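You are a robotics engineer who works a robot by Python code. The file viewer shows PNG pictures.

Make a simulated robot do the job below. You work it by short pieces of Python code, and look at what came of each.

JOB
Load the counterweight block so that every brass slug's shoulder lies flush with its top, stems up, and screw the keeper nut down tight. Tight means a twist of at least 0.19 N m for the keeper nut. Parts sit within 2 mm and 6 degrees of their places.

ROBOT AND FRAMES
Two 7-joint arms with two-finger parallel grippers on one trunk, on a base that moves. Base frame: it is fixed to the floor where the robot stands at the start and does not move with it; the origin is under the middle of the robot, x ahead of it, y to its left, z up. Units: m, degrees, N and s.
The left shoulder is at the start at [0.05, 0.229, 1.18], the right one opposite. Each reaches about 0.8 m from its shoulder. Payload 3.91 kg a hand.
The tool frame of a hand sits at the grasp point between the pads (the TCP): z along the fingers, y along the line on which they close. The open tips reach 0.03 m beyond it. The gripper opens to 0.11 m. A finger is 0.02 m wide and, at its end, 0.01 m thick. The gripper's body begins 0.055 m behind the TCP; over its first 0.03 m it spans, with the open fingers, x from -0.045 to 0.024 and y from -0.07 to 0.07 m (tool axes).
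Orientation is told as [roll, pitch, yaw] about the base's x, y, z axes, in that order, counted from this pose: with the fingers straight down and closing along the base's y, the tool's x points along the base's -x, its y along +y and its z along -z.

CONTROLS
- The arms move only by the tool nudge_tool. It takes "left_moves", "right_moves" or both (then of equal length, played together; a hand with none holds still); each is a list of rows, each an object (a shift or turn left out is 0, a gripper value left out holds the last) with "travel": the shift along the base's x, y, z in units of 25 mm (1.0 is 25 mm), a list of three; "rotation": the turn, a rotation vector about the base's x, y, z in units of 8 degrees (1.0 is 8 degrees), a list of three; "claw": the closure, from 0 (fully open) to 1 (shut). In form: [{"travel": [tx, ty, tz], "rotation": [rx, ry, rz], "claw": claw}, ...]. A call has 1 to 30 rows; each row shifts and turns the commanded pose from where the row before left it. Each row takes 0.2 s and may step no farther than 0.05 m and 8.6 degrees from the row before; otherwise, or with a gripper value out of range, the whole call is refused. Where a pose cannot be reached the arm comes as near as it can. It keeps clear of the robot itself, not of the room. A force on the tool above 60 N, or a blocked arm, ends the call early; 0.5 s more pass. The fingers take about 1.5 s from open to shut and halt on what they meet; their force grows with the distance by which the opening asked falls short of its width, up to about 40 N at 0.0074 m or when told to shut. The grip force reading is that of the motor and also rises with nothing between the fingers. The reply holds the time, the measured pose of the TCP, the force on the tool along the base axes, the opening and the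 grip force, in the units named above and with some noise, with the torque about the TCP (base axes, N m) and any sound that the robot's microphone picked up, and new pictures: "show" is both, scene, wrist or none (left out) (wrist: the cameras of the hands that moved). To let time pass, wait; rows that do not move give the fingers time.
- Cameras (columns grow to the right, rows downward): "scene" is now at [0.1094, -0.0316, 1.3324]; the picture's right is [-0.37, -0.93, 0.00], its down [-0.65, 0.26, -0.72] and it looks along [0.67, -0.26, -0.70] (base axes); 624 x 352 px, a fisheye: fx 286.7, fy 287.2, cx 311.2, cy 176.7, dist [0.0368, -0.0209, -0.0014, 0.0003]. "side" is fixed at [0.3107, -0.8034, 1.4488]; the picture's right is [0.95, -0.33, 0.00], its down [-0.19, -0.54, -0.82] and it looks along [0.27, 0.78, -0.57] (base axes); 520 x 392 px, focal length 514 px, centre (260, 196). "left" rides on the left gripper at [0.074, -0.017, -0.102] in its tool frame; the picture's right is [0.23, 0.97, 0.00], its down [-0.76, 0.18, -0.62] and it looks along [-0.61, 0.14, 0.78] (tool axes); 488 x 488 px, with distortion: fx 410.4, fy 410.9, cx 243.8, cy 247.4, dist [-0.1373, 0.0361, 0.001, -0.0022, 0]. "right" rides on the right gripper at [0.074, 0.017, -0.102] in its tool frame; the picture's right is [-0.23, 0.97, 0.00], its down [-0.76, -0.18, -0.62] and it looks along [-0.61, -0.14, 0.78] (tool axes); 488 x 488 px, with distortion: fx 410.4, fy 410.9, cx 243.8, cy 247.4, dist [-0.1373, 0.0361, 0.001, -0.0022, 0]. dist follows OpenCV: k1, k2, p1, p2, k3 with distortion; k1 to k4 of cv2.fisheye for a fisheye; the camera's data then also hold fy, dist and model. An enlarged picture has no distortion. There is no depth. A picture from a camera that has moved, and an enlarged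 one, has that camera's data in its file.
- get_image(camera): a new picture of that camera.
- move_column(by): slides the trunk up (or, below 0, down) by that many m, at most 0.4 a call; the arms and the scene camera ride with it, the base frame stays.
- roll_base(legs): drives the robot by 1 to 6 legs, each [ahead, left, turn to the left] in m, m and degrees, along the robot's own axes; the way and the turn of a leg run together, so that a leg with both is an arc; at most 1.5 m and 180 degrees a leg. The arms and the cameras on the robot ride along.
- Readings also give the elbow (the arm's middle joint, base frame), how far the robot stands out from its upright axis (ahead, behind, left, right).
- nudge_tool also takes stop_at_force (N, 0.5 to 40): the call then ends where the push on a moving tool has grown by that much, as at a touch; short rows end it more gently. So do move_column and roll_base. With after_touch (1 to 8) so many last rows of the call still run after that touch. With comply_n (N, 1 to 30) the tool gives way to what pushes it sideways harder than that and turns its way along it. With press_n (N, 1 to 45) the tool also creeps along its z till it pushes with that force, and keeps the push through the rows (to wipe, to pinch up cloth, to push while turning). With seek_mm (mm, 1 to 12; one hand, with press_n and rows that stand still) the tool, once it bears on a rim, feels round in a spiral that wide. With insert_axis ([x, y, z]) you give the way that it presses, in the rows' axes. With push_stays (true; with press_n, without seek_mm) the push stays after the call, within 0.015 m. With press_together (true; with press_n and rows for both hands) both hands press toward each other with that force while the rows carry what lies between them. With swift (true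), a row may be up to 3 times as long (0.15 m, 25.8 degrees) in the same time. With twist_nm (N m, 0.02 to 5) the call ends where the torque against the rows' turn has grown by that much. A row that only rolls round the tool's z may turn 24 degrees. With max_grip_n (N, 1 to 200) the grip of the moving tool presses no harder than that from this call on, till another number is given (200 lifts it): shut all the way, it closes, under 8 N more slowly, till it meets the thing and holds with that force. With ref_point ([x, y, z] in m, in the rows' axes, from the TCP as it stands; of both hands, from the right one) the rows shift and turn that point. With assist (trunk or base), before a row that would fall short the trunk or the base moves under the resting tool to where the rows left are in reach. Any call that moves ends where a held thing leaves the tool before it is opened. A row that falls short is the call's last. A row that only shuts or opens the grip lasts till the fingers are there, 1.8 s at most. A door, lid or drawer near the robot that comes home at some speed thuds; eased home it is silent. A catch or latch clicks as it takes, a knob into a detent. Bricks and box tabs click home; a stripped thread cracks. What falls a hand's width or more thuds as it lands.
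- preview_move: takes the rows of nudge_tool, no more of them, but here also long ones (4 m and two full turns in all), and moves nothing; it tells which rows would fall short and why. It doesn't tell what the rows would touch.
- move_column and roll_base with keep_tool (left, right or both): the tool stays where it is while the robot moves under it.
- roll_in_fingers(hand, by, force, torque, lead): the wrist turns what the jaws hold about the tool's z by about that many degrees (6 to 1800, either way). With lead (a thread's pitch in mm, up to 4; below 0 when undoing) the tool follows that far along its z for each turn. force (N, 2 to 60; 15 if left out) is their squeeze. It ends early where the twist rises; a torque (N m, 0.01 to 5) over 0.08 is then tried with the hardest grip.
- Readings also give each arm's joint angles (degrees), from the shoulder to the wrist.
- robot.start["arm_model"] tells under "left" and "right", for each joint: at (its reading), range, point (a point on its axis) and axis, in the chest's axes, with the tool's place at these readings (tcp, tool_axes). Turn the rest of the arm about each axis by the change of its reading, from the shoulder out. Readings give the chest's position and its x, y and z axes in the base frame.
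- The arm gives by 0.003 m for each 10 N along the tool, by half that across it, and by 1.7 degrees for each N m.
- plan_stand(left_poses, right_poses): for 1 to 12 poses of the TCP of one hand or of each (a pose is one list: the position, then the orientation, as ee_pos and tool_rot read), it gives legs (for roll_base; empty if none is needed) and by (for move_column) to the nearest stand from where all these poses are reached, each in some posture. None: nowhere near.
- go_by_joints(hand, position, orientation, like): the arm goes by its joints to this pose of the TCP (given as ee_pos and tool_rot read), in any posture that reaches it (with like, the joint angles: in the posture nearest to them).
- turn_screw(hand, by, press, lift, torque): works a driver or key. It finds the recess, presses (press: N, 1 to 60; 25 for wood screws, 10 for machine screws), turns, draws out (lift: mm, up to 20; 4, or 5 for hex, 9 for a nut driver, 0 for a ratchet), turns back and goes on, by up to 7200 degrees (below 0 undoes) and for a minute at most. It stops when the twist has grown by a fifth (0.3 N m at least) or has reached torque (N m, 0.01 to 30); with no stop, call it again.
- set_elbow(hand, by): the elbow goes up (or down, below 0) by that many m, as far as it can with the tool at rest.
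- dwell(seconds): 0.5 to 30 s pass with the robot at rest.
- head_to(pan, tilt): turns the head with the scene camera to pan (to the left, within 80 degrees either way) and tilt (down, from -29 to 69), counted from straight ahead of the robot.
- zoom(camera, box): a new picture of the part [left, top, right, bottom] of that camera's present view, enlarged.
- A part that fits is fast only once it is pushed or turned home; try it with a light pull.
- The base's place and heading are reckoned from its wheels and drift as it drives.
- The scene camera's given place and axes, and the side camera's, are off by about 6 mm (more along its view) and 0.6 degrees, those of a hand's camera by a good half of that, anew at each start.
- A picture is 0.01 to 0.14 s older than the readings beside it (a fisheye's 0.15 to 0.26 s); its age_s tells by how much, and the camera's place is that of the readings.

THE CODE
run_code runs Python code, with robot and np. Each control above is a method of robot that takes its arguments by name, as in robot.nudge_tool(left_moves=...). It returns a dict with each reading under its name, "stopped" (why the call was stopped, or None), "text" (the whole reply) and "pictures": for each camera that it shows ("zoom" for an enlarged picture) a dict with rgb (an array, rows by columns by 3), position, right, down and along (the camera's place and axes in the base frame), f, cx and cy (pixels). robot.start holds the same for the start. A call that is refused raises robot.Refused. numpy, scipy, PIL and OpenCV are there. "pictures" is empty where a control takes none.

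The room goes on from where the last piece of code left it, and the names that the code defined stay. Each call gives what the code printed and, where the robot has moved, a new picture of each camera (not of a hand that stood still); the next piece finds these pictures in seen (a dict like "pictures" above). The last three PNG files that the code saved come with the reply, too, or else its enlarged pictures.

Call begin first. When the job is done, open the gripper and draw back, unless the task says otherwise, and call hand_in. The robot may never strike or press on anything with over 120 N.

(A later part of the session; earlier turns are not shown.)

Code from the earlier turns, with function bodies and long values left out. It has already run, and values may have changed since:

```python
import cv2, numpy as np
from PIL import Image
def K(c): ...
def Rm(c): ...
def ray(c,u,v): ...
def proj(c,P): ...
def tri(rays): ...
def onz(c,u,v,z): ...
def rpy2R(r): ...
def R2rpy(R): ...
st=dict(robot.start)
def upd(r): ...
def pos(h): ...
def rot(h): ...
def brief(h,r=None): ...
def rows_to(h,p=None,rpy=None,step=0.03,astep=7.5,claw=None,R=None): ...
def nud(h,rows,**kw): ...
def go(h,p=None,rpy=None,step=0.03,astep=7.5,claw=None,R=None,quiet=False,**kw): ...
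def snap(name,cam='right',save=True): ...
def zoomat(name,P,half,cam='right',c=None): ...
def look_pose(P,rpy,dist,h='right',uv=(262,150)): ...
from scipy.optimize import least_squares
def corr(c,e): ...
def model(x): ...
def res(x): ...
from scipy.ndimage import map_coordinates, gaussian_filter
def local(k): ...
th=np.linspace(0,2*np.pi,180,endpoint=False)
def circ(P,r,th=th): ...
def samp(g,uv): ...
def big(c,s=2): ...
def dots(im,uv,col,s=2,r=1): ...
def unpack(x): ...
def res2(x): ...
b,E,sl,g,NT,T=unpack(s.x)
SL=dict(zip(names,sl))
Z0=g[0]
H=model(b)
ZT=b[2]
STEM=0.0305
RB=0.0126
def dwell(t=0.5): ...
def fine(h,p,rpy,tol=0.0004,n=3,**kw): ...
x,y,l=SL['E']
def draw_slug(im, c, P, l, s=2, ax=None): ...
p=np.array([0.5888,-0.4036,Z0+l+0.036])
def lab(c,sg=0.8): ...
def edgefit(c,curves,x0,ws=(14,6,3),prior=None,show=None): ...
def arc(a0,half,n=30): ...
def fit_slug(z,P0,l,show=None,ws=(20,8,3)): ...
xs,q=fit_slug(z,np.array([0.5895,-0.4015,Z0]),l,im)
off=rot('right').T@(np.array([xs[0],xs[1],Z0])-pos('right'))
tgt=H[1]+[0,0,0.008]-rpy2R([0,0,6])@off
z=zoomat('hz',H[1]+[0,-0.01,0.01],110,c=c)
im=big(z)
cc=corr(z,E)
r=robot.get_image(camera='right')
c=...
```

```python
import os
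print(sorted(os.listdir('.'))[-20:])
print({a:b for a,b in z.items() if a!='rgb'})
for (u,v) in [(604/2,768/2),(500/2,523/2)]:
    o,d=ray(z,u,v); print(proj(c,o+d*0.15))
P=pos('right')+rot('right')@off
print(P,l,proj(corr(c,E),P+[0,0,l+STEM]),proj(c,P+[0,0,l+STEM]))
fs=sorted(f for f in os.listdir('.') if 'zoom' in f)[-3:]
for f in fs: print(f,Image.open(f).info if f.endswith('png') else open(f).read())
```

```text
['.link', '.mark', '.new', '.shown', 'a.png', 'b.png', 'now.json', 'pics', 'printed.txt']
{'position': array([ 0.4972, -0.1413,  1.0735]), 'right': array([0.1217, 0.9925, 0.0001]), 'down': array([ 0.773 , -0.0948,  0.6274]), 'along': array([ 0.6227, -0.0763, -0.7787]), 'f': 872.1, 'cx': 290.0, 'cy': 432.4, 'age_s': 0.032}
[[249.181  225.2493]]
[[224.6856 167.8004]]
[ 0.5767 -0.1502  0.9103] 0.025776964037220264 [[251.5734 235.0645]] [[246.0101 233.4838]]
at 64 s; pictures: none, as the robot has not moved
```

```python
fs=sorted(os.listdir('pics')); print(fs[-30:])
for f in [f for f in fs if 'zoom' in f or 'right' in f][-14:]:
    print(f,Image.open('pics/'+f).info if f.endswith('png') else open('pics/'+f).read()[:400])
```

```text
['107_right.json', '107_right.png', '108_zoom.json', '108_zoom.png', '109_left.json', '109_left.png', '109_right.json', '109_right.png', '109_scene.json', '109_scene.png', '109_side.json', '109_side.png', '110_right.json', '110_right.png', '112_right.json', '112_right.png', '114_right.json', '114_right.png', '116_right.json', '116_right.png', '118_right.json', '118_right.png', '119_left.json', '119_left.png', '119_right.json', '119_right.png', '119_scene.json', '119_scene.png', '119_side.json', '119_side.png']
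109_right.json {"position": [0.4972, -0.1413, 1.0735], "right": [0.1217, 0.9925, 0.0001], "down": [0.773, -0.0948, 0.6274], "along": [0.6227, -0.0763, -0.7787], "f": 410.4, "cx": 243.8, "cy": 247.4, "fy": 410.9, "dist": [-0.1373, 0.0361, 0.001, -0.0022, 0], "model": "radial", "age_s": 0.032}
109_right.png {}
110_right.json {"position": [0.4972, -0.1413, 1.0735], "right": [0.1217, 0.9925, 0.0001], "down": [0.773, -0.0948, 0.6274], "along": [0.6227, -0.0763, -0.7787], "f": 410.4, "cx": 243.8, "cy": 247.4, "fy": 410.9, "dist": [-0.1373, 0.0361, 0.001, -0.0022, 0], "model": "radial", "age_s": 0.032}
110_right.png {}
112_right.json {"position": [0.4974, -0.1413, 1.073], "right": [0.1222, 0.9925, 0.0002], "down": [0.7733, -0.0952, 0.6269], "along": [0.6222, -0.0765, -0.7791], "f": 410.4, "cx": 243.8, "cy": 247.4, "fy": 410.9, "dist": [-0.1373, 0.0361, 0.001, -0.0022, 0], "model": "radial", "age_s": 0.042}
112_right.png {}
114_right.json {"position": [0.4974, -0.1412, 1.073], "right": [0.122, 0.9925, 0.0001], "down": [0.7734, -0.0951, 0.6268], "along": [0.6221, -0.0764, -0.7792], "f": 410.4, "cx": 243.8, "cy": 247.4, "fy": 410.9, "dist": [-0.1373, 0.0361, 0.001, -0.0022, 0], "model": "radial", "age_s": 0.053}
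114_right.png {}
116_right.json {"position": [0.4974, -0.1412, 1.073], "right": [0.1219, 0.9925, 0.0001], "down": [0.7734, -0.095, 0.6269], "along": [0.6222, -0.0763, -0.7791], "f": 410.4, "cx": 243.8, "cy": 247.4, "fy": 410.9, "dist": [-0.1373, 0.0361, 0.001, -0.0022, 0], "model": "radial", "age_s": 0.03}
116_right.png {}
118_right.json {"position": [0.4974, -0.1412, 1.073], "right": [0.122, 0.9925, 0.0001], "down": [0.7733, -0.0951, 0.6269], "along": [0.6222, -0.0764, -0.7791], "f": 410.4, "cx": 243.8, "cy": 247.4, "fy": 410.9, "dist": [-0.1373, 0.0361, 0.001, -0.0022, 0], "model": "radial", "age_s": 0.041}
118_right.png {}
119_right.json {"position": [0.4974, -0.1412, 1.073], "right": [0.122, 0.9925, 0.0001], "down": [0.7733, -0.0951, 0.6269], "along": [0.6222, -0.0764, -0.7791], "f": 410.4, "cx": 243.8, "cy": 247.4, "fy": 410.9, "dist": [-0.1373, 0.0361, 0.001, -0.0022, 0], "model": "radial", "age_s": 0.041}
119_right.png {}
at 64 s; pictures: none, as the robot has not moved
```

```python
import json
for f in fs:
    if f.endswith('json') and 88<=int(f[:3])<=108 and ('zoom' in f or 'right' in f):
        d=json.load(open('pics/'+f)); print(f,d['position'],d['along'],d['f'],d['cx'],d['cy'])
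print(np.array([0.5878,-0.4026,0.9225])+rpy2R([-0.1,0.2,6.1])@np.array([0.0738,0.0179,-0.1017]))
```

```text
088_right.json [0.5121, -0.3926, 1.07] [0.6205, -0.0811, -0.7801] 410.4 243.8 247.4
089_zoom.json [0.5121, -0.3926, 1.07] [0.6205, -0.0811, -0.7801] 1380.1 242.4 593.6
090_right.json [0.5121, -0.3926, 1.07] [0.6205, -0.0811, -0.7801] 410.4 243.8 247.4
095_right.json [0.5146, -0.3923, 1.026] [0.6153, -0.0784, -0.7844] 410.4 243.8 247.4
096_zoom.json [0.5146, -0.3923, 1.026] [0.6153, -0.0784, -0.7844] 1222.2 251.8 446.7
097_right.json [0.5146, -0.3923, 1.026] [0.6153, -0.0784, -0.7844] 410.4 243.8 247.4
107_right.json [0.4972, -0.1413, 1.0735] [0.6227, -0.0763, -0.7787] 410.4 243.8 247.4
108_zoom.json [0.4972, -0.1413, 1.0735] [0.6227, -0.0763, -0.7787] 872.1 290.0 432.4
[ 0.5129 -0.3924  1.0244]
at 64 s; pictures: none, as the robot has not moved
```

```python
CO=np.array([0.0738,0.0179,-0.1017]); RCT=np.array([[-0.2265,0.9739,-0.0002],[-0.7629,-0.1775,-0.6218],[-0.6056,-0.1407,0.7832]])
def toolpose(c):
    R=Rm(c).T@RCT; return c['position']-R@CO,R
def loadpic(n):
    d=json.load(open('pics/'+n+'.json')); d={k:(np.array(v) if isinstance(v,list) else v) for k,v in d.items()}
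    d['rgb']=np.array(Image.open('pics/'+n+'.png').convert('RGB')); return d
zp=loadpic('096_zoom'); tp,tR=toolpose(zp); off=tR.T@(np.array([xs[0],xs[1],Z0])-tp); print(tp,off)
def bores(x):
    a=x[3]-np.arange(6)*np.pi/3
    return np.c_[x[0]+x[4]*np.cos(a),x[1]+x[4]*np.sin(a),np.full(6,x[2])]
BX=np.array([b[0],b[1],b[2],b[4],b[3],0.014])
def fit_block(z,idx,x0=None,show=None,ws=(9,4,2),free=False):
    c=corr(z,E); x0=BX if x0 is None else x0
    Hh=bores(x0); keep=[]
    for i in idx:
        uv=proj(c,circ(Hh[i],0.014,th[::3])); m=(uv>12).all(1)&(uv<476).all(1); keep.append(th[::3][m])
    def cv(x):
        Hh=bores(x); return [circ(Hh[i],x[5],k) for i,k in zip(idx,keep) if len(k)>5]
    sg=np.array([1,1,0.001 if free else 0.00002,0.01,0.0003 if free else 0.00002,0.0002])
    return edgefit(c,cv,x0,ws=ws,prior=lambda x:(x-BX)/sg,show=show)
z=zoomat('hz',H[1]+[0,-0.025,0.01],115); im=big(z)
xb,q=fit_block(z,[0,5,4],x0=BX+[0.001,0,0,0,0,0],show=im); print(xb,q)
tp,tR=toolpose(z); Ps=tp+tR@off
draw_slug(im,corr(z,E),Ps,l); Image.fromarray(im).save('a.png')
print('slug',Ps,'bore',bores(xb)[1],'diff',(bores(xb)[1]-Ps)*1000)
zs=zoomat('sz',H[1]+[0,0,0.01],45,cam='side'); Image.fromarray(big(zs)).save('b.png')
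```

```text
[ 0.5896 -0.4026  0.9242] [-0.0011  0.0011  0.0632]
[ 0.5816 -0.1804  0.9037  2.7267  0.0309  0.0135] 0.5518213923707544
slug [ 0.5747 -0.1502  0.9086] bore [ 0.5782 -0.1497  0.9037] diff [ 3.4845  0.5025 -4.9448]
at 64 s; pictures: a.png, b.png
```

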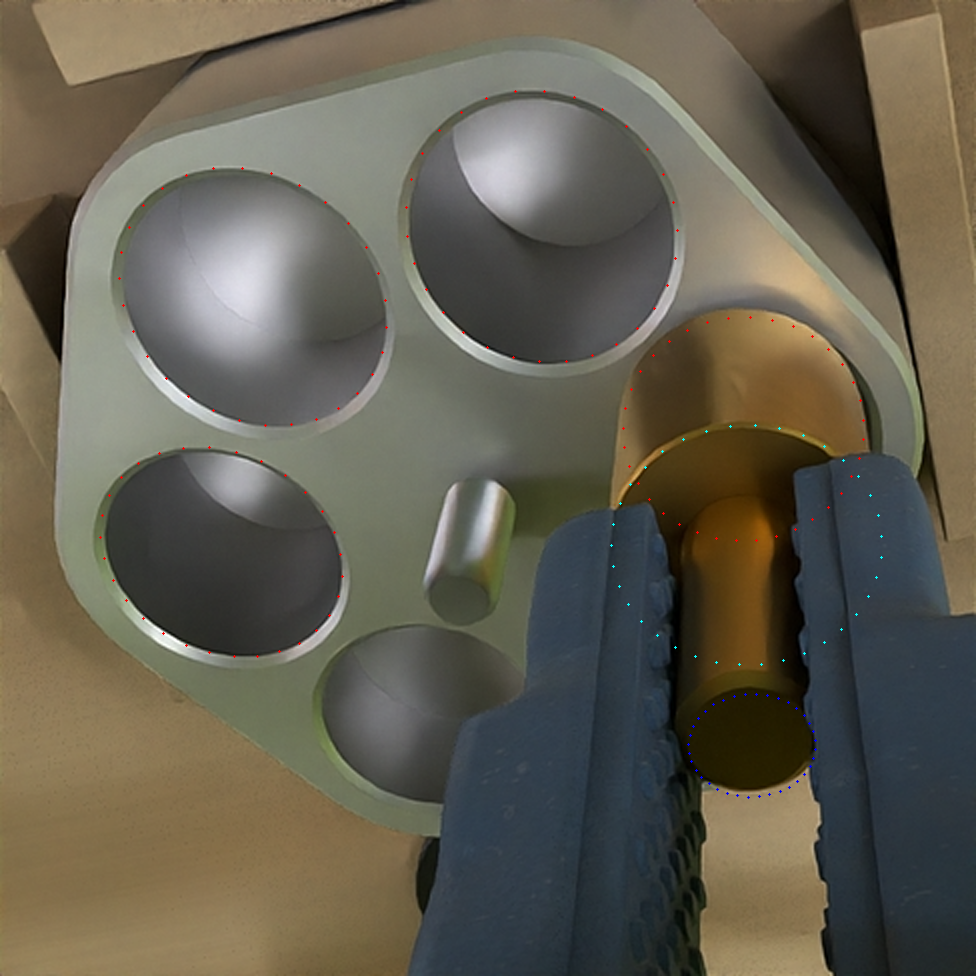

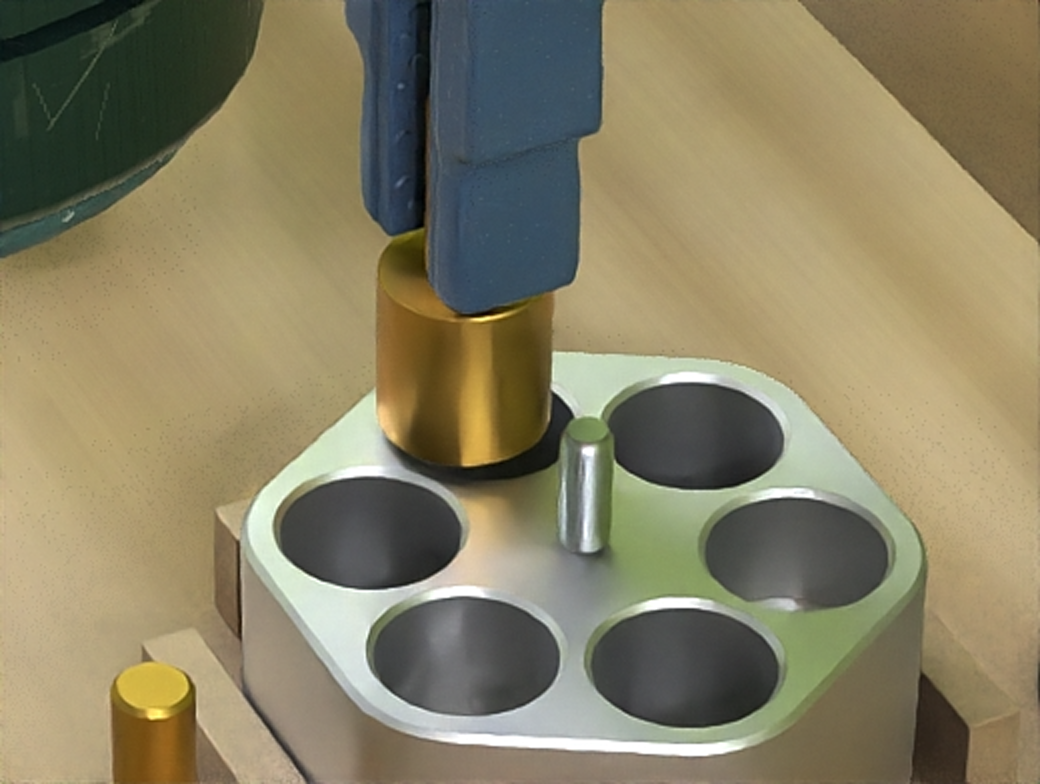

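```python
def step(h,d,rv=(0,0,0),n=1,hold=0,**kw):
    rows=[{'travel':[float(v)/n/0.025 for v in d],'rotation':[float(v)/n/8 for v in rv]} for i in range(n)]+[{} for i in range(hold)]
    r=nud(h,rows,**kw); return r
r=step('right',[0.0030,0.0003,0],rv=(0.1,0.4,0),n=2,hold=2); brief('right')
dwell(0.7); brief('right')
z=zoomat('hz',H[1]+[0,-0.025,0.01],115); im=big(z)
xb,q=fit_block(z,[0,5,4],x0=BX+[0.001,0,0,0,0,0],show=im); print(xb,q)
tp,tR=toolpose(z); Ps=tp+tR@off; print(tp)
draw_slug(im,corr(z,E),Ps,l); Image.fromarray(im).save('a.png')
print('slug',Ps,'bore',bores(xb)[1],'diff',(bores(xb)[1]-Ps)*1000)
zs=zoomat('sz',H[1]+[0,0,0.01],45,cam='side'); Image.fromarray(big(zs)).save('b.png')
```

```text
right t 65.0 p [0.5765, -0.1515, 0.9721] r [0.2, 0.2, 6.2] F [-1.0, -0.1, -1.8] T [-0.03, 0.03, 0.0] w 0.0114 g 25.8 stop None
right t 65.7 p [0.5765, -0.1514, 0.972] r [0.1, 0.1, 6.2] F [-0.3, 0.9, -1.1] T [0.0, -0.02, 0.03] w 0.0114 g 25.3 stop None
[ 0.5813 -0.1812  0.9037  2.727   0.031   0.0136] 0.4916913442468481
[ 0.5757 -0.1514  0.9727]
slug [ 0.5766 -0.1502  0.9095] bore [ 0.5779 -0.1504  0.9037] diff [ 1.3633 -0.2015 -5.8386]
at 66 s; pictures: scene, side, a.png, b.png
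```

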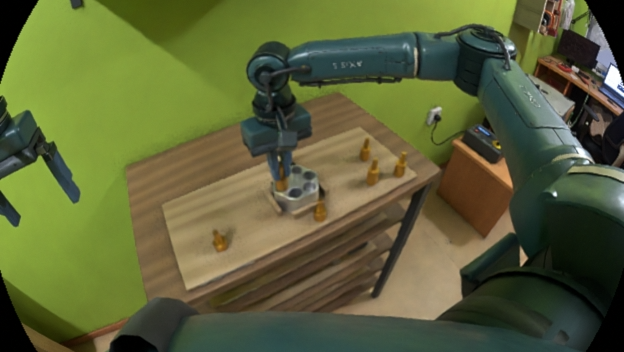

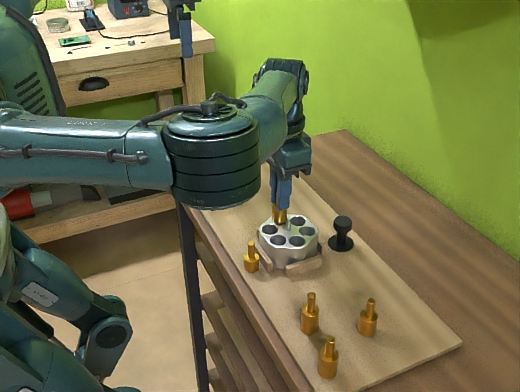

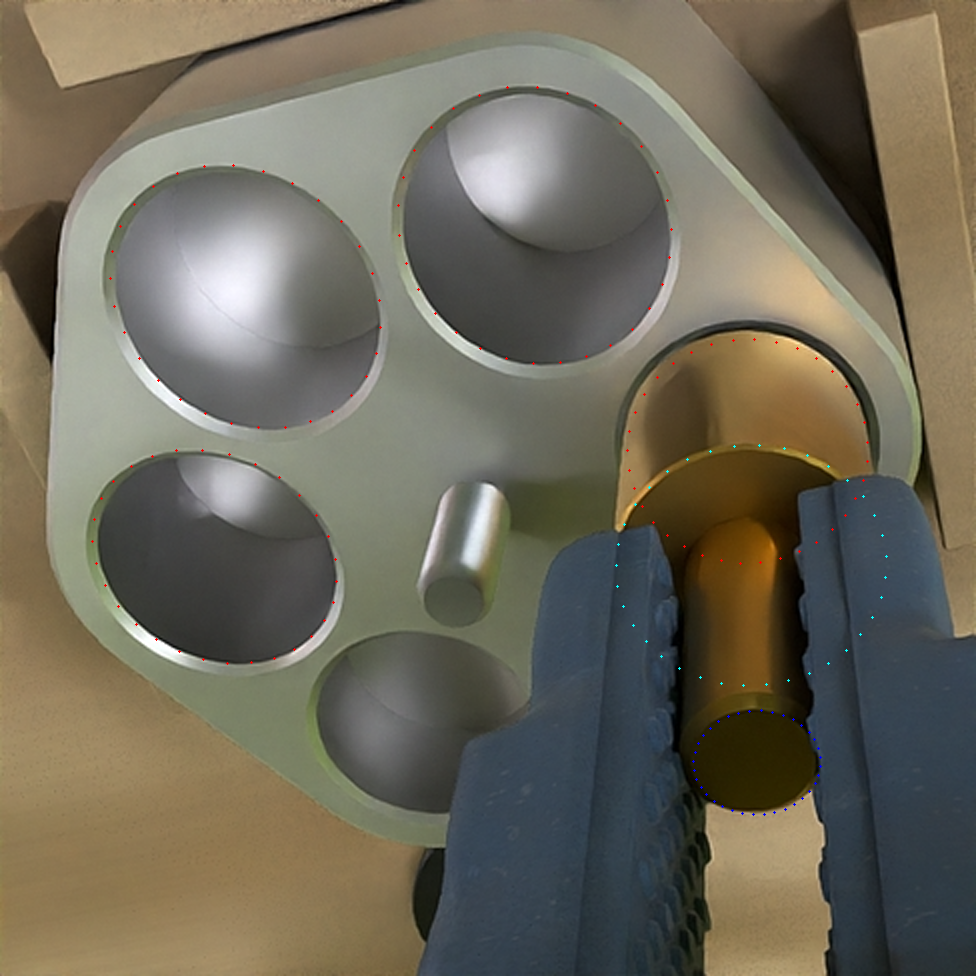

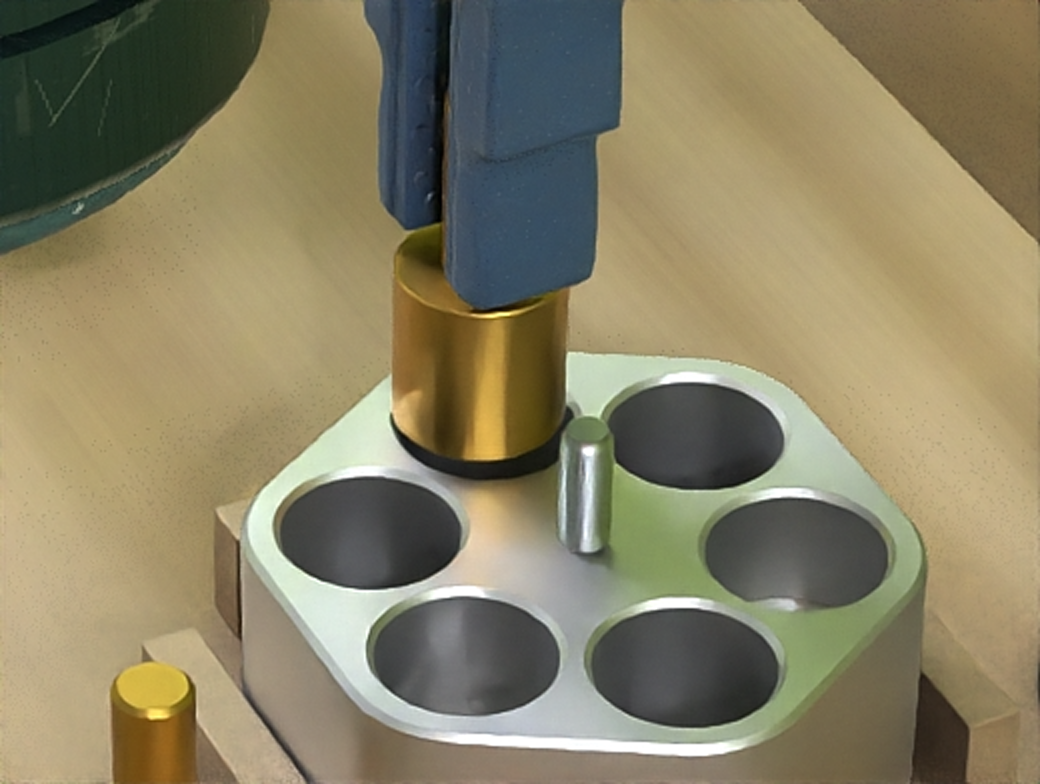

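```python
r=step('right',[0.0009,-0.0001,0],hold=1); brief('right')
r=step('right',[0,0,-0.012],n=6,stop_at_force=4); brief('right')
if not r['stopped']:
    r=step('right',[0,0,-0.023],n=10,stop_at_force=4); brief('right')
dwell(0.7); brief('right')
z=zoomat('hz',H[1]+[0,-0.01,0.01],90); print(toolpose(z)[0])
zs=zoomat('sz',H[1]+[0,0,0.0],45,cam='side')
```

```text
right t 66.2 p [0.5769, -0.1532, 0.973] r [0.2, 0.2, 6.2] F [0.4, 0.1, -1.7] T [0.01, -0.01, -0.03] w 0.0114 g 25.8 stop None
right t 67.8 p [0.5779, -0.1512, 0.9603] r [0.2, 0.2, 6.2] F [-0.2, -0.7, -0.7] T [0.01, 0.02, 0.03] w 0.0114 g 25.6 stop None
right t 70.4 p [0.5789, -0.1519, 0.9417] r [0.1, 0.1, 6.2] F [0.1, 0.2, -0.2] T [0.0, -0.03, 0.03] w 0.0114 g 25.6 stop stopped in row 10 (right hand): the force on the tool changed by as much as was asked; the commanded pose now lies on the row's line, as far along as the tool got
right t 71.1 p [0.5789, -0.1519, 0.9417] r [0.1, 0.1, 6.2] F [-0.6, 0.4, -0.3] T [-0.01, 0.01, 0.04] w 0.0114 g 25.5 stop None
[ 0.5783 -0.1511  0.9419]
at 71 s; pictures: scene, right, side, 136_zoom.png, 138_zoom.png
```

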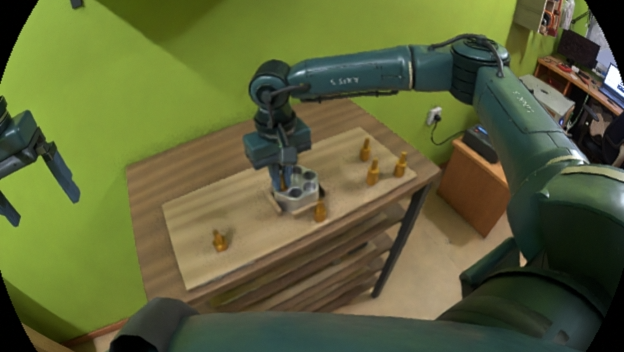

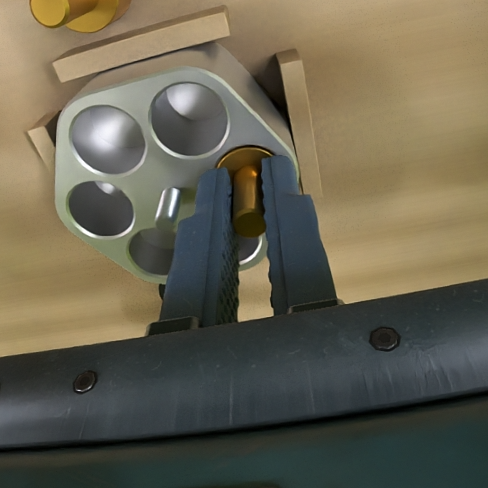

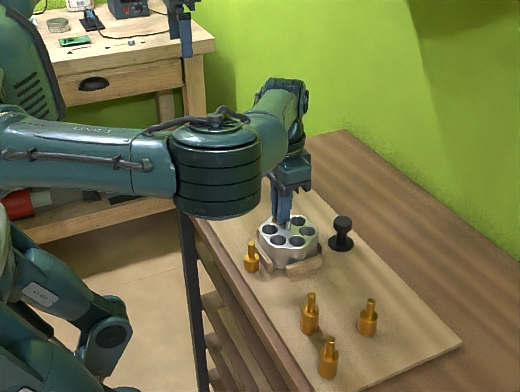

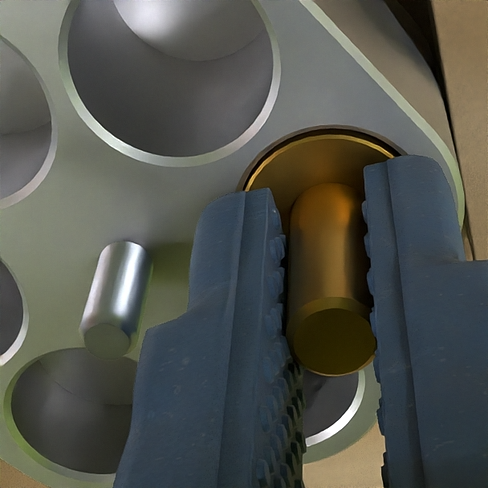

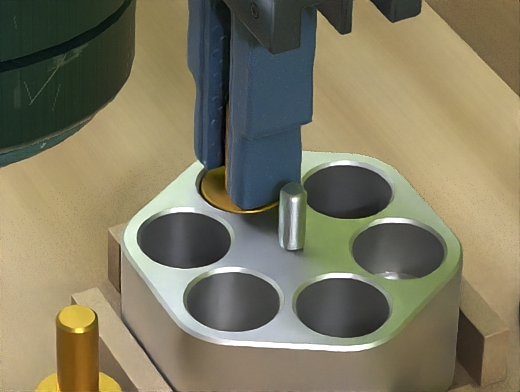

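```python
r=nud('right',[{'claw':0.82}]); brief('right')
r=step('right',[0,0,0.05],n=5); brief('right')
z=zoomat('hz',H[1]+[0,0,0.005],60)
zs=zoomat('sz',H[1]+[0,0,0.0],45,cam='side')
Image.fromarray(big(z)).save('a.png');Image.fromarray(big(zs)).save('b.png')
```

```text
right t 71.7 p [0.5789, -0.152, 0.9417] r [0.1, 0.1, 6.2] F [-0.2, -0.1, 0.0] T [0.0, -0.05, -0.02] w 0.0197 g 0.0 stop None
right t 73.2 p [0.5784, -0.1508, 0.992] r [0.1, 0.1, 6.2] F [-0.4, 0.4, 0.3] T [0.0, 0.0, -0.03] w 0.0197 g 0.2 stop None
at 73 s; pictures: scene, right, side, a.png, b.png
```

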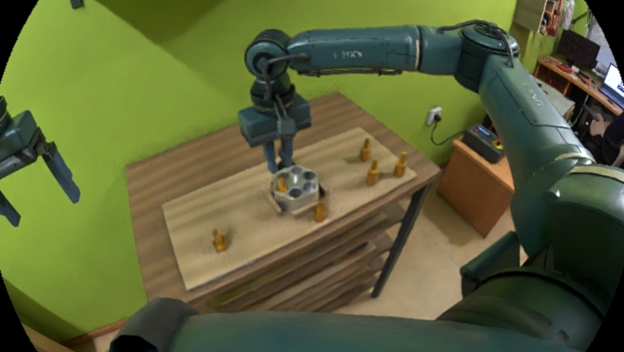

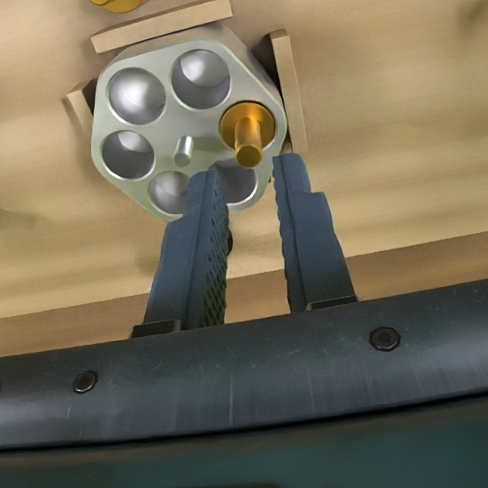

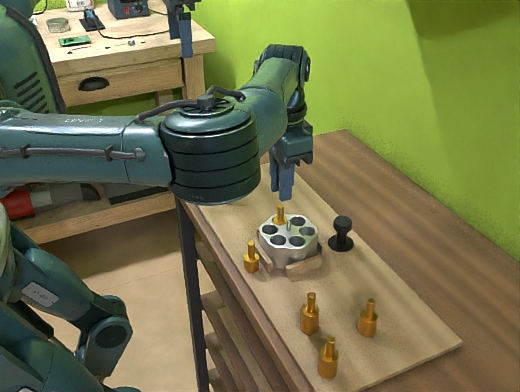

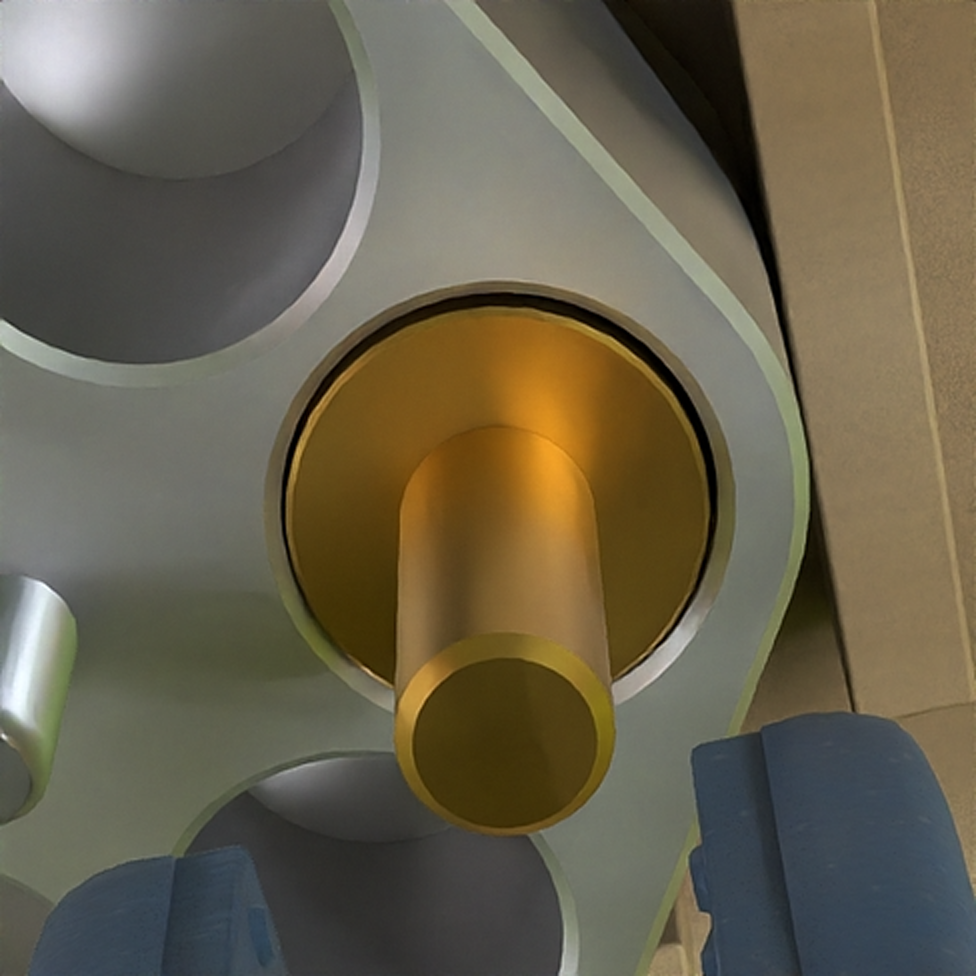

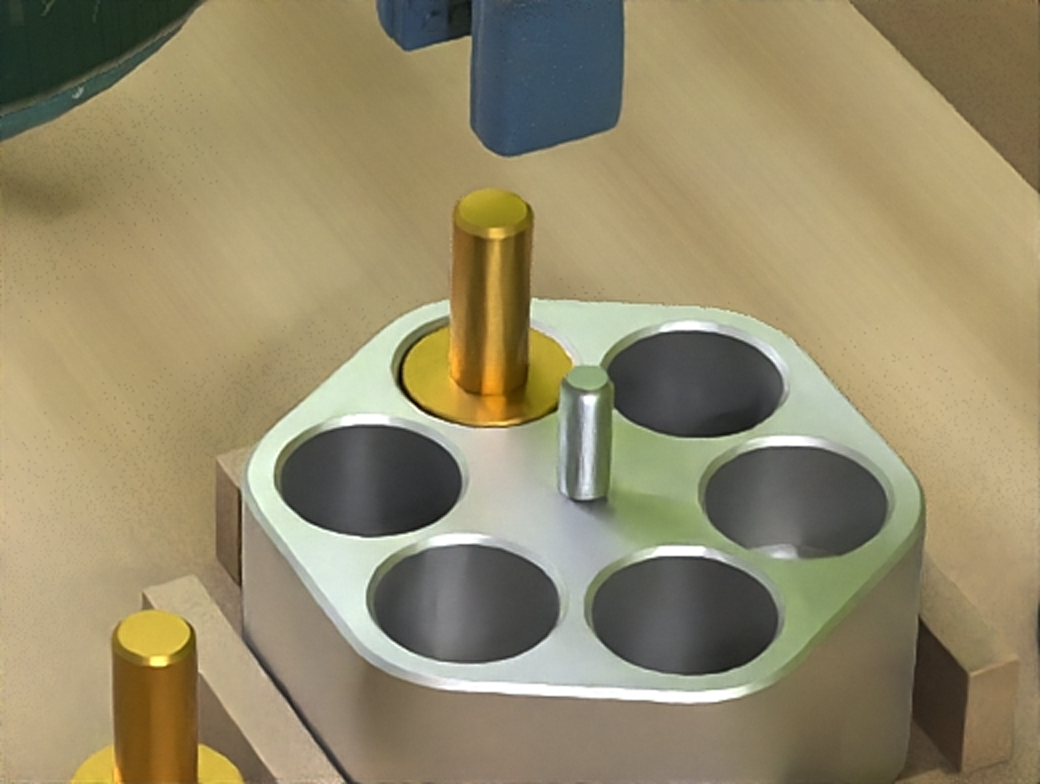

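```python
ZS=1.02
def hover_slug(n,yaw):
    x,y,l=SL[n]
    if pos('right')[2]<0.985: step('right',[0,0,0.99-pos('right')[2]],n=3)
    go('right',[x,y,0.995],[0,0,yaw],claw=0.72,quiet=True)
    go('right',[x,y,Z0+l+STEM+0.045],[0,0,yaw],step=0.015,quiet=True); dwell(0.5)
    z=zoomat('hz',[x,y,Z0+l+0.010],70); im=big(z)
    xs,q=fit_slug(z,np.array([x,y,Z0]),l,im); tp,tR=toolpose(z)
    d=np.array([xs[0],xs[1],0])-tR@np.array([0,0.0011,0])-tp; d[2]=Z0+l+0.037-tp[2]
    print(n,'fit',xs,q,'d',d*1000); 
    return d,im
def pick(n,yaw):
    global off,l
    d,im=hover_slug(n,yaw); x,y,l=SL[n]
    assert np.linalg.norm(d[:2])<0.004
    step('right',[d[0],d[1],0])
    r=step('right',[0,0,d[2]],n=5,stop_at_force=5); brief('right')
    assert not r['stopped']
    nud('right',[{'claw':1.0}],max_grip_n=25); dwell(0.6); brief('right')
    assert 0.010<st['right_grip_width']<0.013
    z=zoomat('hz',[x,y,Z0+l+0.005],80); im2=big(z); tp,tR=toolpose(z)
    P0=tp+tR@np.array([0,0.0011,0]); P0[2]=Z0
    xs,q=fit_slug(z,P0,l,im2); off=tR.T@(np.array([xs[0],xs[1],Z0])-tp); print('off',off,q)
    Image.fromarray(np.hstack([im,im2])[::1]).resize((1400,700)).save('a.png')
def carry(i,yaw):
    zt=ZT+STEM+0.015+off[2]
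    step('right',[0,0,zt-pos('right')[2]],n=6); brief('right')
    tgt=H[i]+[0,0,0.006]-rpy2R([0,0,yaw])@off
    go('right',[tgt[0],tgt[1],zt],[0,0,yaw],step=0.025,quiet=True); dwell(0.5)
    r=go('right',tgt,[0,0,yaw],step=0.008,stop_at_force=5); dwell(0.5)
def check(i,idx):
    z=zoomat('hz',(H[i]+H[6])/2+[0,0,0.005],115); im=big(z)
    xb,q=fit_block(z,idx,show=im); print(xb,q)
    tp,tR=toolpose(z); Ps=tp+tR@off
    draw_slug(im,corr(z,E),Ps,l); dots(im,proj(corr(z,E),circ(bores(xb)[i],0.014))[::4],(0,255,0))
    Image.fromarray(im).save('b.png')
    d=bores(xb)[i]-Ps; print('slug',Ps,'diff fit',d*1000,'diff nominal',(H[i]-Ps)*1000, 'by reading',(H[i]-pos('right')-rot('right')@off)*1000)
    zs=zoomat('sz',H[6]+[0,0,-0.01],45,cam='side'); Image.fromarray(big(zs)).save('c.png')
    return d
pick('C',-54); carry(2,-54); d=check(2,[0,5])
```

```text
C fit [ 0.547  -0.3518  0.0128] 0.8928627812105789 d [ -1.3676  -0.6267 -39.4998]
right t 79.5 p [0.5468, -0.3523, 0.9359] r [-0.5, -0.3, -54.0] F [0.5, 0.3, 0.8] T [0.02, -0.01, -0.01] w 0.0307 g 0.1 stop None
right t 81.2 p [0.547, -0.3522, 0.9361] r [-0.4, -0.3, -54.0] F [0.1, -0.6, 0.0] T [0.0, -0.04, 0.02] w 0.0113 g 25.1 stop None
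off [-0.0004  0.0013  0.0759] 0.8988970524483698
right t 82.8 p [0.5464, -0.3529, 1.0246] r [-0.4, -0.3, -54.0] F [0.2, 0.2, -1.1] T [-0.01, 0.0, 0.04] w 0.0113 g 24.9 stop None
right t 87.5 p [0.6073, -0.164, 0.9856] r [-0.2, 0.1, -54.1] F [0.7, -0.5, -1.6] T [-0.02, 0.03, 0.0] w 0.0113 g 25.2 stop None
[ 0.5817 -0.1807  0.9037  2.7315  0.031   0.0138] 0.7068262259292899
slug [ 0.6067 -0.1618  0.9098] diff fit [-0.1844 -0.4562 -6.1735] diff nominal [-0.5815 -0.7794 -6.1728] by reading [-2.1805  1.1056 -6.0073]
at 88 s; pictures: scene, right, side, a.png, b.png, c.png
```

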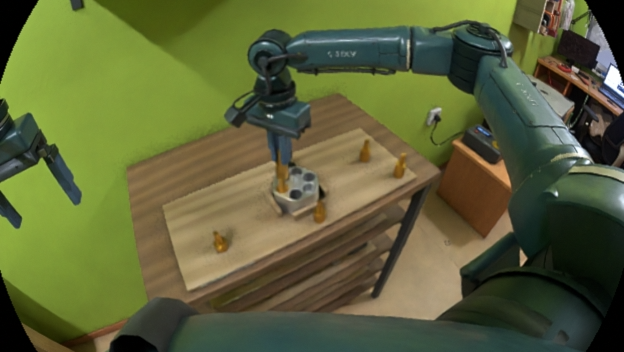

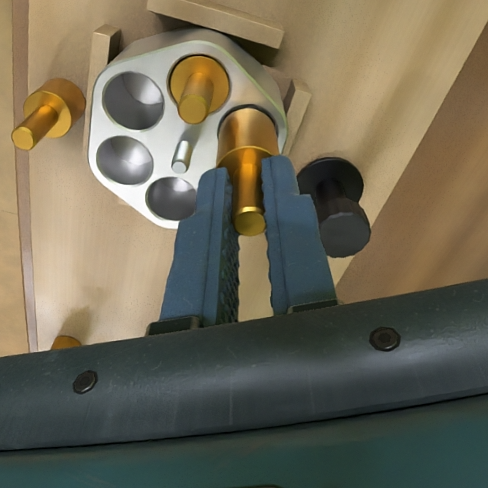

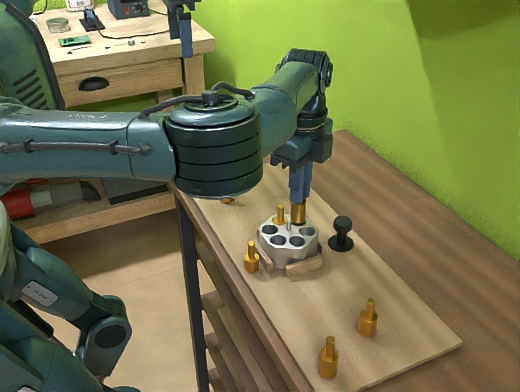

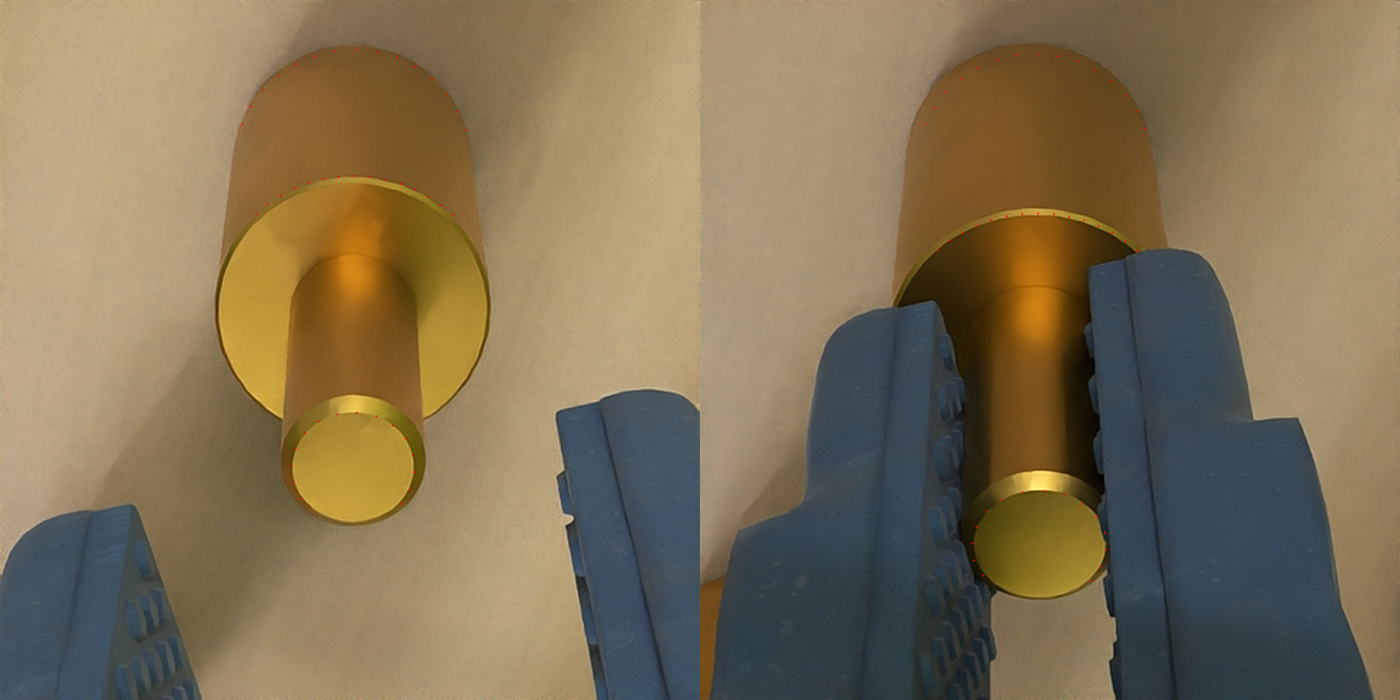

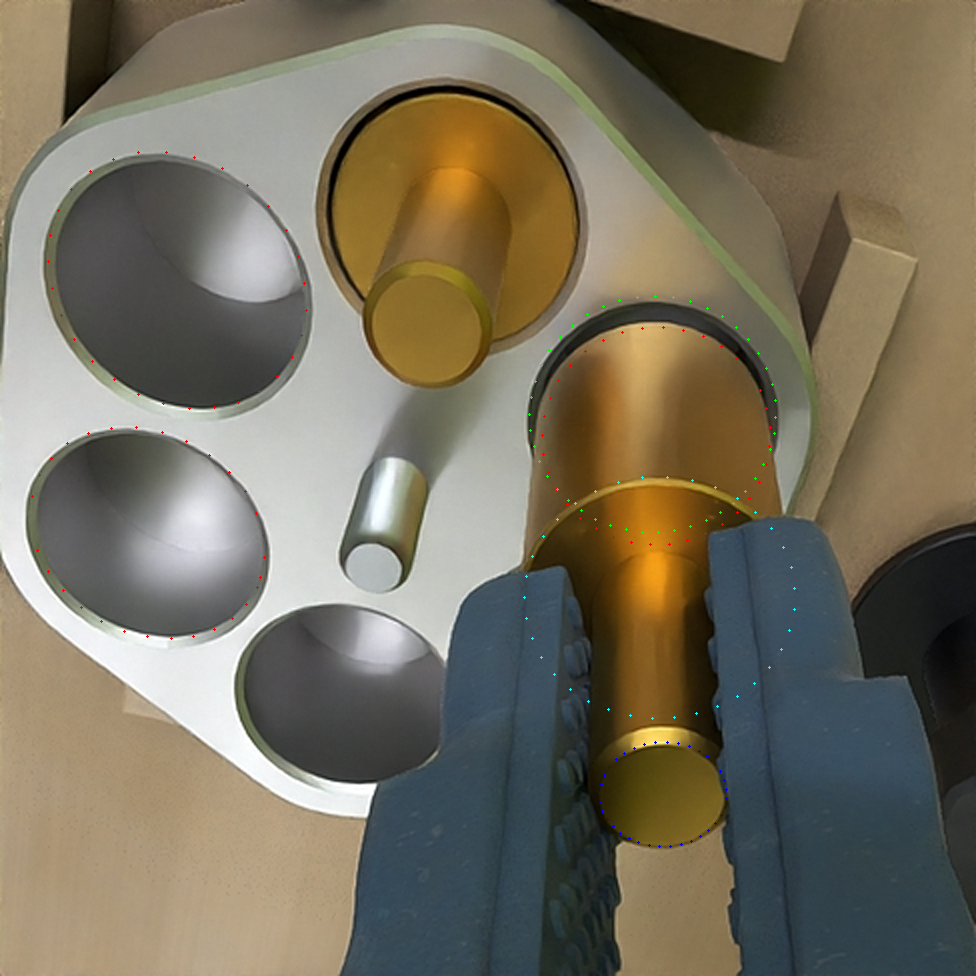

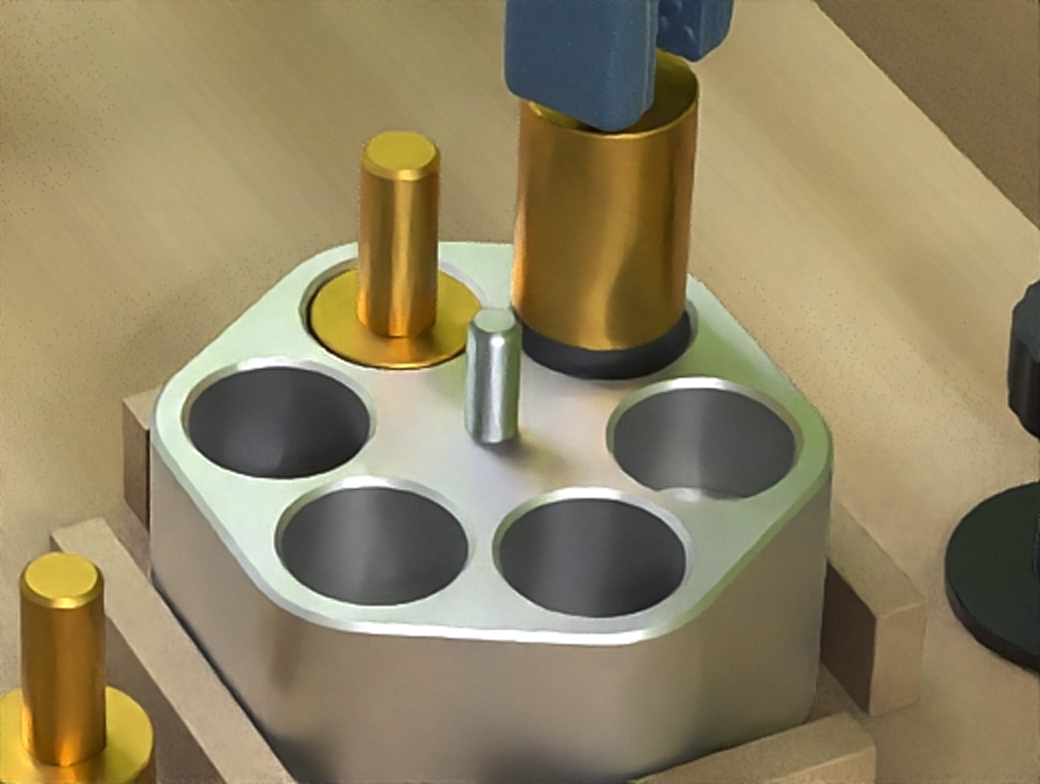

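```python
def insert(i,dxy):
    step('right',[dxy[0],dxy[1],0],hold=1)
    r=step('right',[0,0,-0.012],n=6,stop_at_force=4); brief('right')
    if not r['stopped']:
        r=step('right',[0,0,-(l+0.001)],n=10,stop_at_force=4); brief('right')
    dwell(0.6); brief('right')
    z=zoomat('hz',H[i]+[0,0,0.01],90); tp=toolpose(z)[0]
    e=((tp[2]+pos('right')[2])/2-off[2]+l-ZT)*1000
    print('shoulder above top, mm',e); return e
def release(i):
    nud('right',[{'claw':0.82}]); step('right',[0,0,0.05],n=5,stop_at_force=6); brief('right')
    z=zoomat('hz',H[i]+[0,0,0.005],60)
    zs=zoomat('sz',H[6]+[0,0,-0.01],45,cam='side')
    Image.fromarray(big(z)).save('a.png');Image.fromarray(big(zs)).save('b.png')
e=insert(2,[0.0003,-0.0008])
if abs(e)<2: release(2)
```

```text
right t 90.0 p [0.607, -0.1647, 0.9724] r [-0.2, 0.1, -54.1] F [0.1, -1.1, -1.4] T [0.0, 0.01, 0.0] w 0.0113 g 25.0 stop None
right t 92.6 p [0.6065, -0.1645, 0.941] r [-0.1, 0.1, -54.1] F [-0.4, -0.3, -1.0] T [0.02, 0.02, -0.01] w 0.0113 g 25.1 stop stopped in row 10 (right hand): the force on the tool changed by as much as was asked; the commanded pose now lies on the row's line, as far along as the tool got
right t 93.2 p [0.6065, -0.1645, 0.941] r [-0.1, 0.1, -54.1] F [0.0, 0.1, -2.3] T [-0.01, 0.03, -0.03] w 0.0113 g 25.5 stop None
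shoulder above top, mm 0.356976283168442
right t 96.2 p [0.6072, -0.1639, 0.9914] r [-0.2, 0.1, -53.9] F [-0.5, -0.1, 0.0] T [0.02, 0.01, 0.01] w 0.0192 g 0.1 stop None
at 96 s; pictures: scene, right, side, a.png, b.png
```

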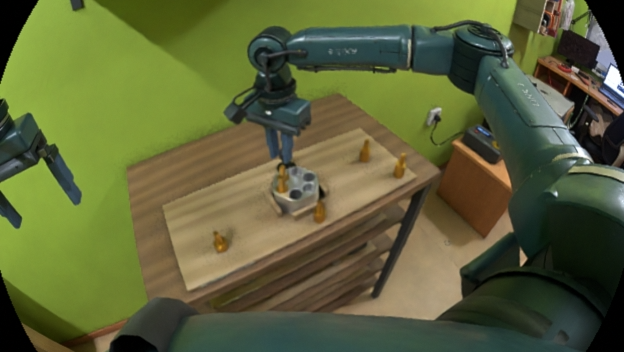

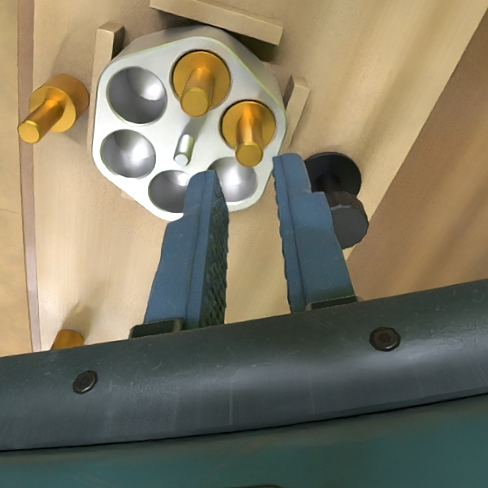

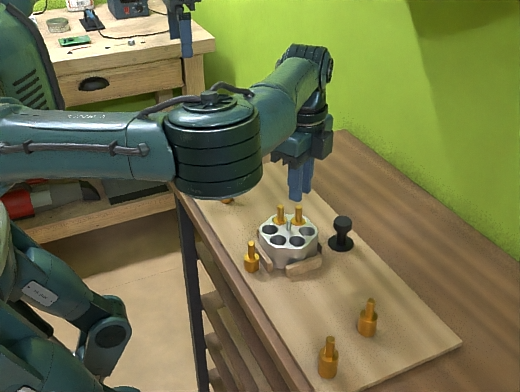

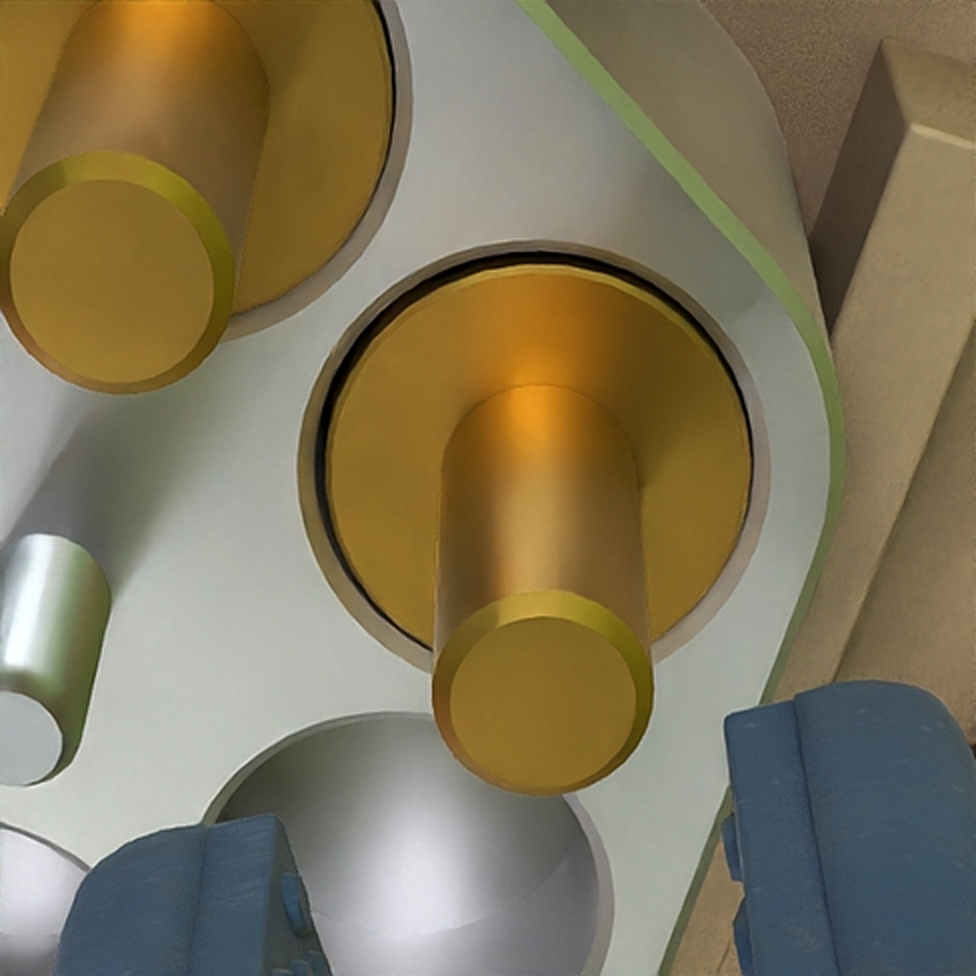

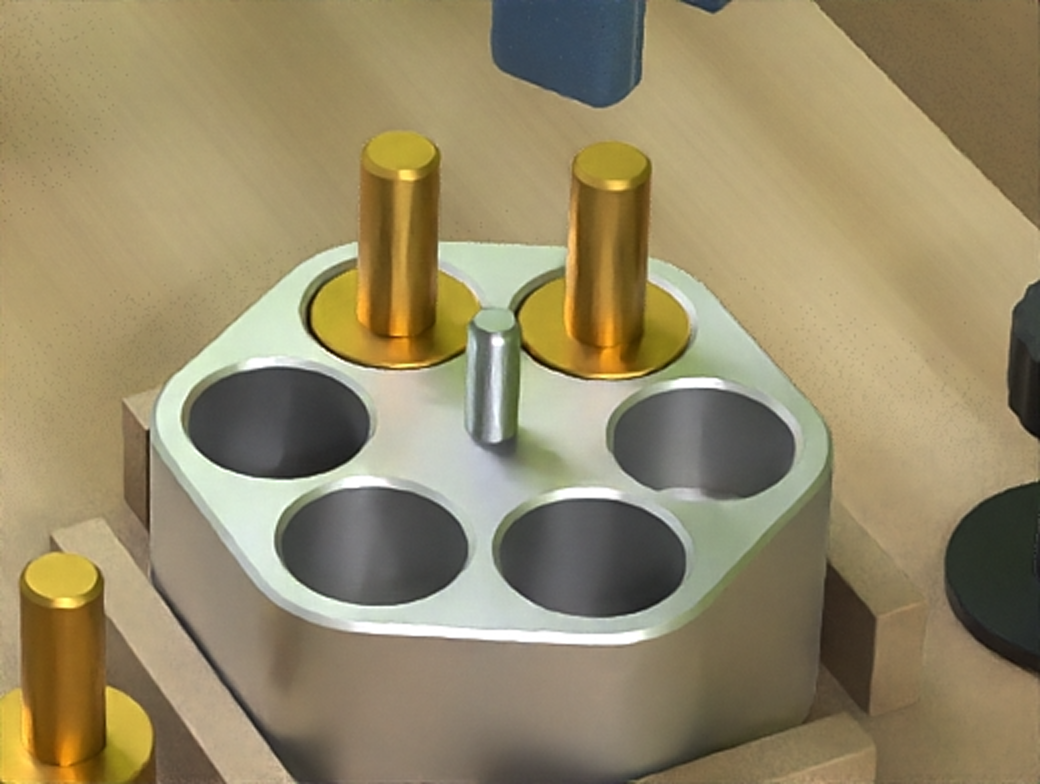

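```python
pick('A',-114); carry(3,-114); d=check(3,[0,5])
```

```text
A fit [ 0.5225 -0.0002  0.0129] 0.9056575036091485 d [ -0.6325  -2.728  -40.6397]
right t 102.4 p [0.5222, -0.0003, 0.9147] r [0.0, 0.0, -113.8] F [0.9, 0.3, 0.1] T [0.02, 0.04, 0.0] w 0.0303 g 0.0 stop None
right t 104.2 p [0.5222, -0.0004, 0.9145] r [0.0, 0.0, -113.8] F [-0.3, -1.5, 0.1] T [-0.02, -0.04, -0.02] w 0.0112 g 23.9 stop None
off [0.0006 0.0012 0.0539] 2.4259684090306153
right t 105.8 p [0.5234, 0.0011, 1.0033] r [0.0, 0.0, -113.7] F [-0.4, -0.2, -1.3] T [-0.06, 0.0, 0.03] w 0.0112 g 24.4 stop None
right t 110.7 p [0.6078, -0.1932, 0.9619] r [-0.1, 0.0, -114.2] F [0.5, 0.5, -0.7] T [-0.01, 0.02, 0.02] w 0.0115 g 24.7 stop None
[ 0.5808 -0.1823  0.9037  2.7326  0.031   0.0134] 0.22562214662811586
slug [ 0.6089 -0.1923  0.91  ] diff fit [ 0.3171 -2.3364 -6.3231] diff nominal [ 0.6087 -1.122  -6.3231] by reading [ 0.4635 -0.4263 -4.648 ]
at 111 s; pictures: scene, right, side, a.png, b.png, c.png
```

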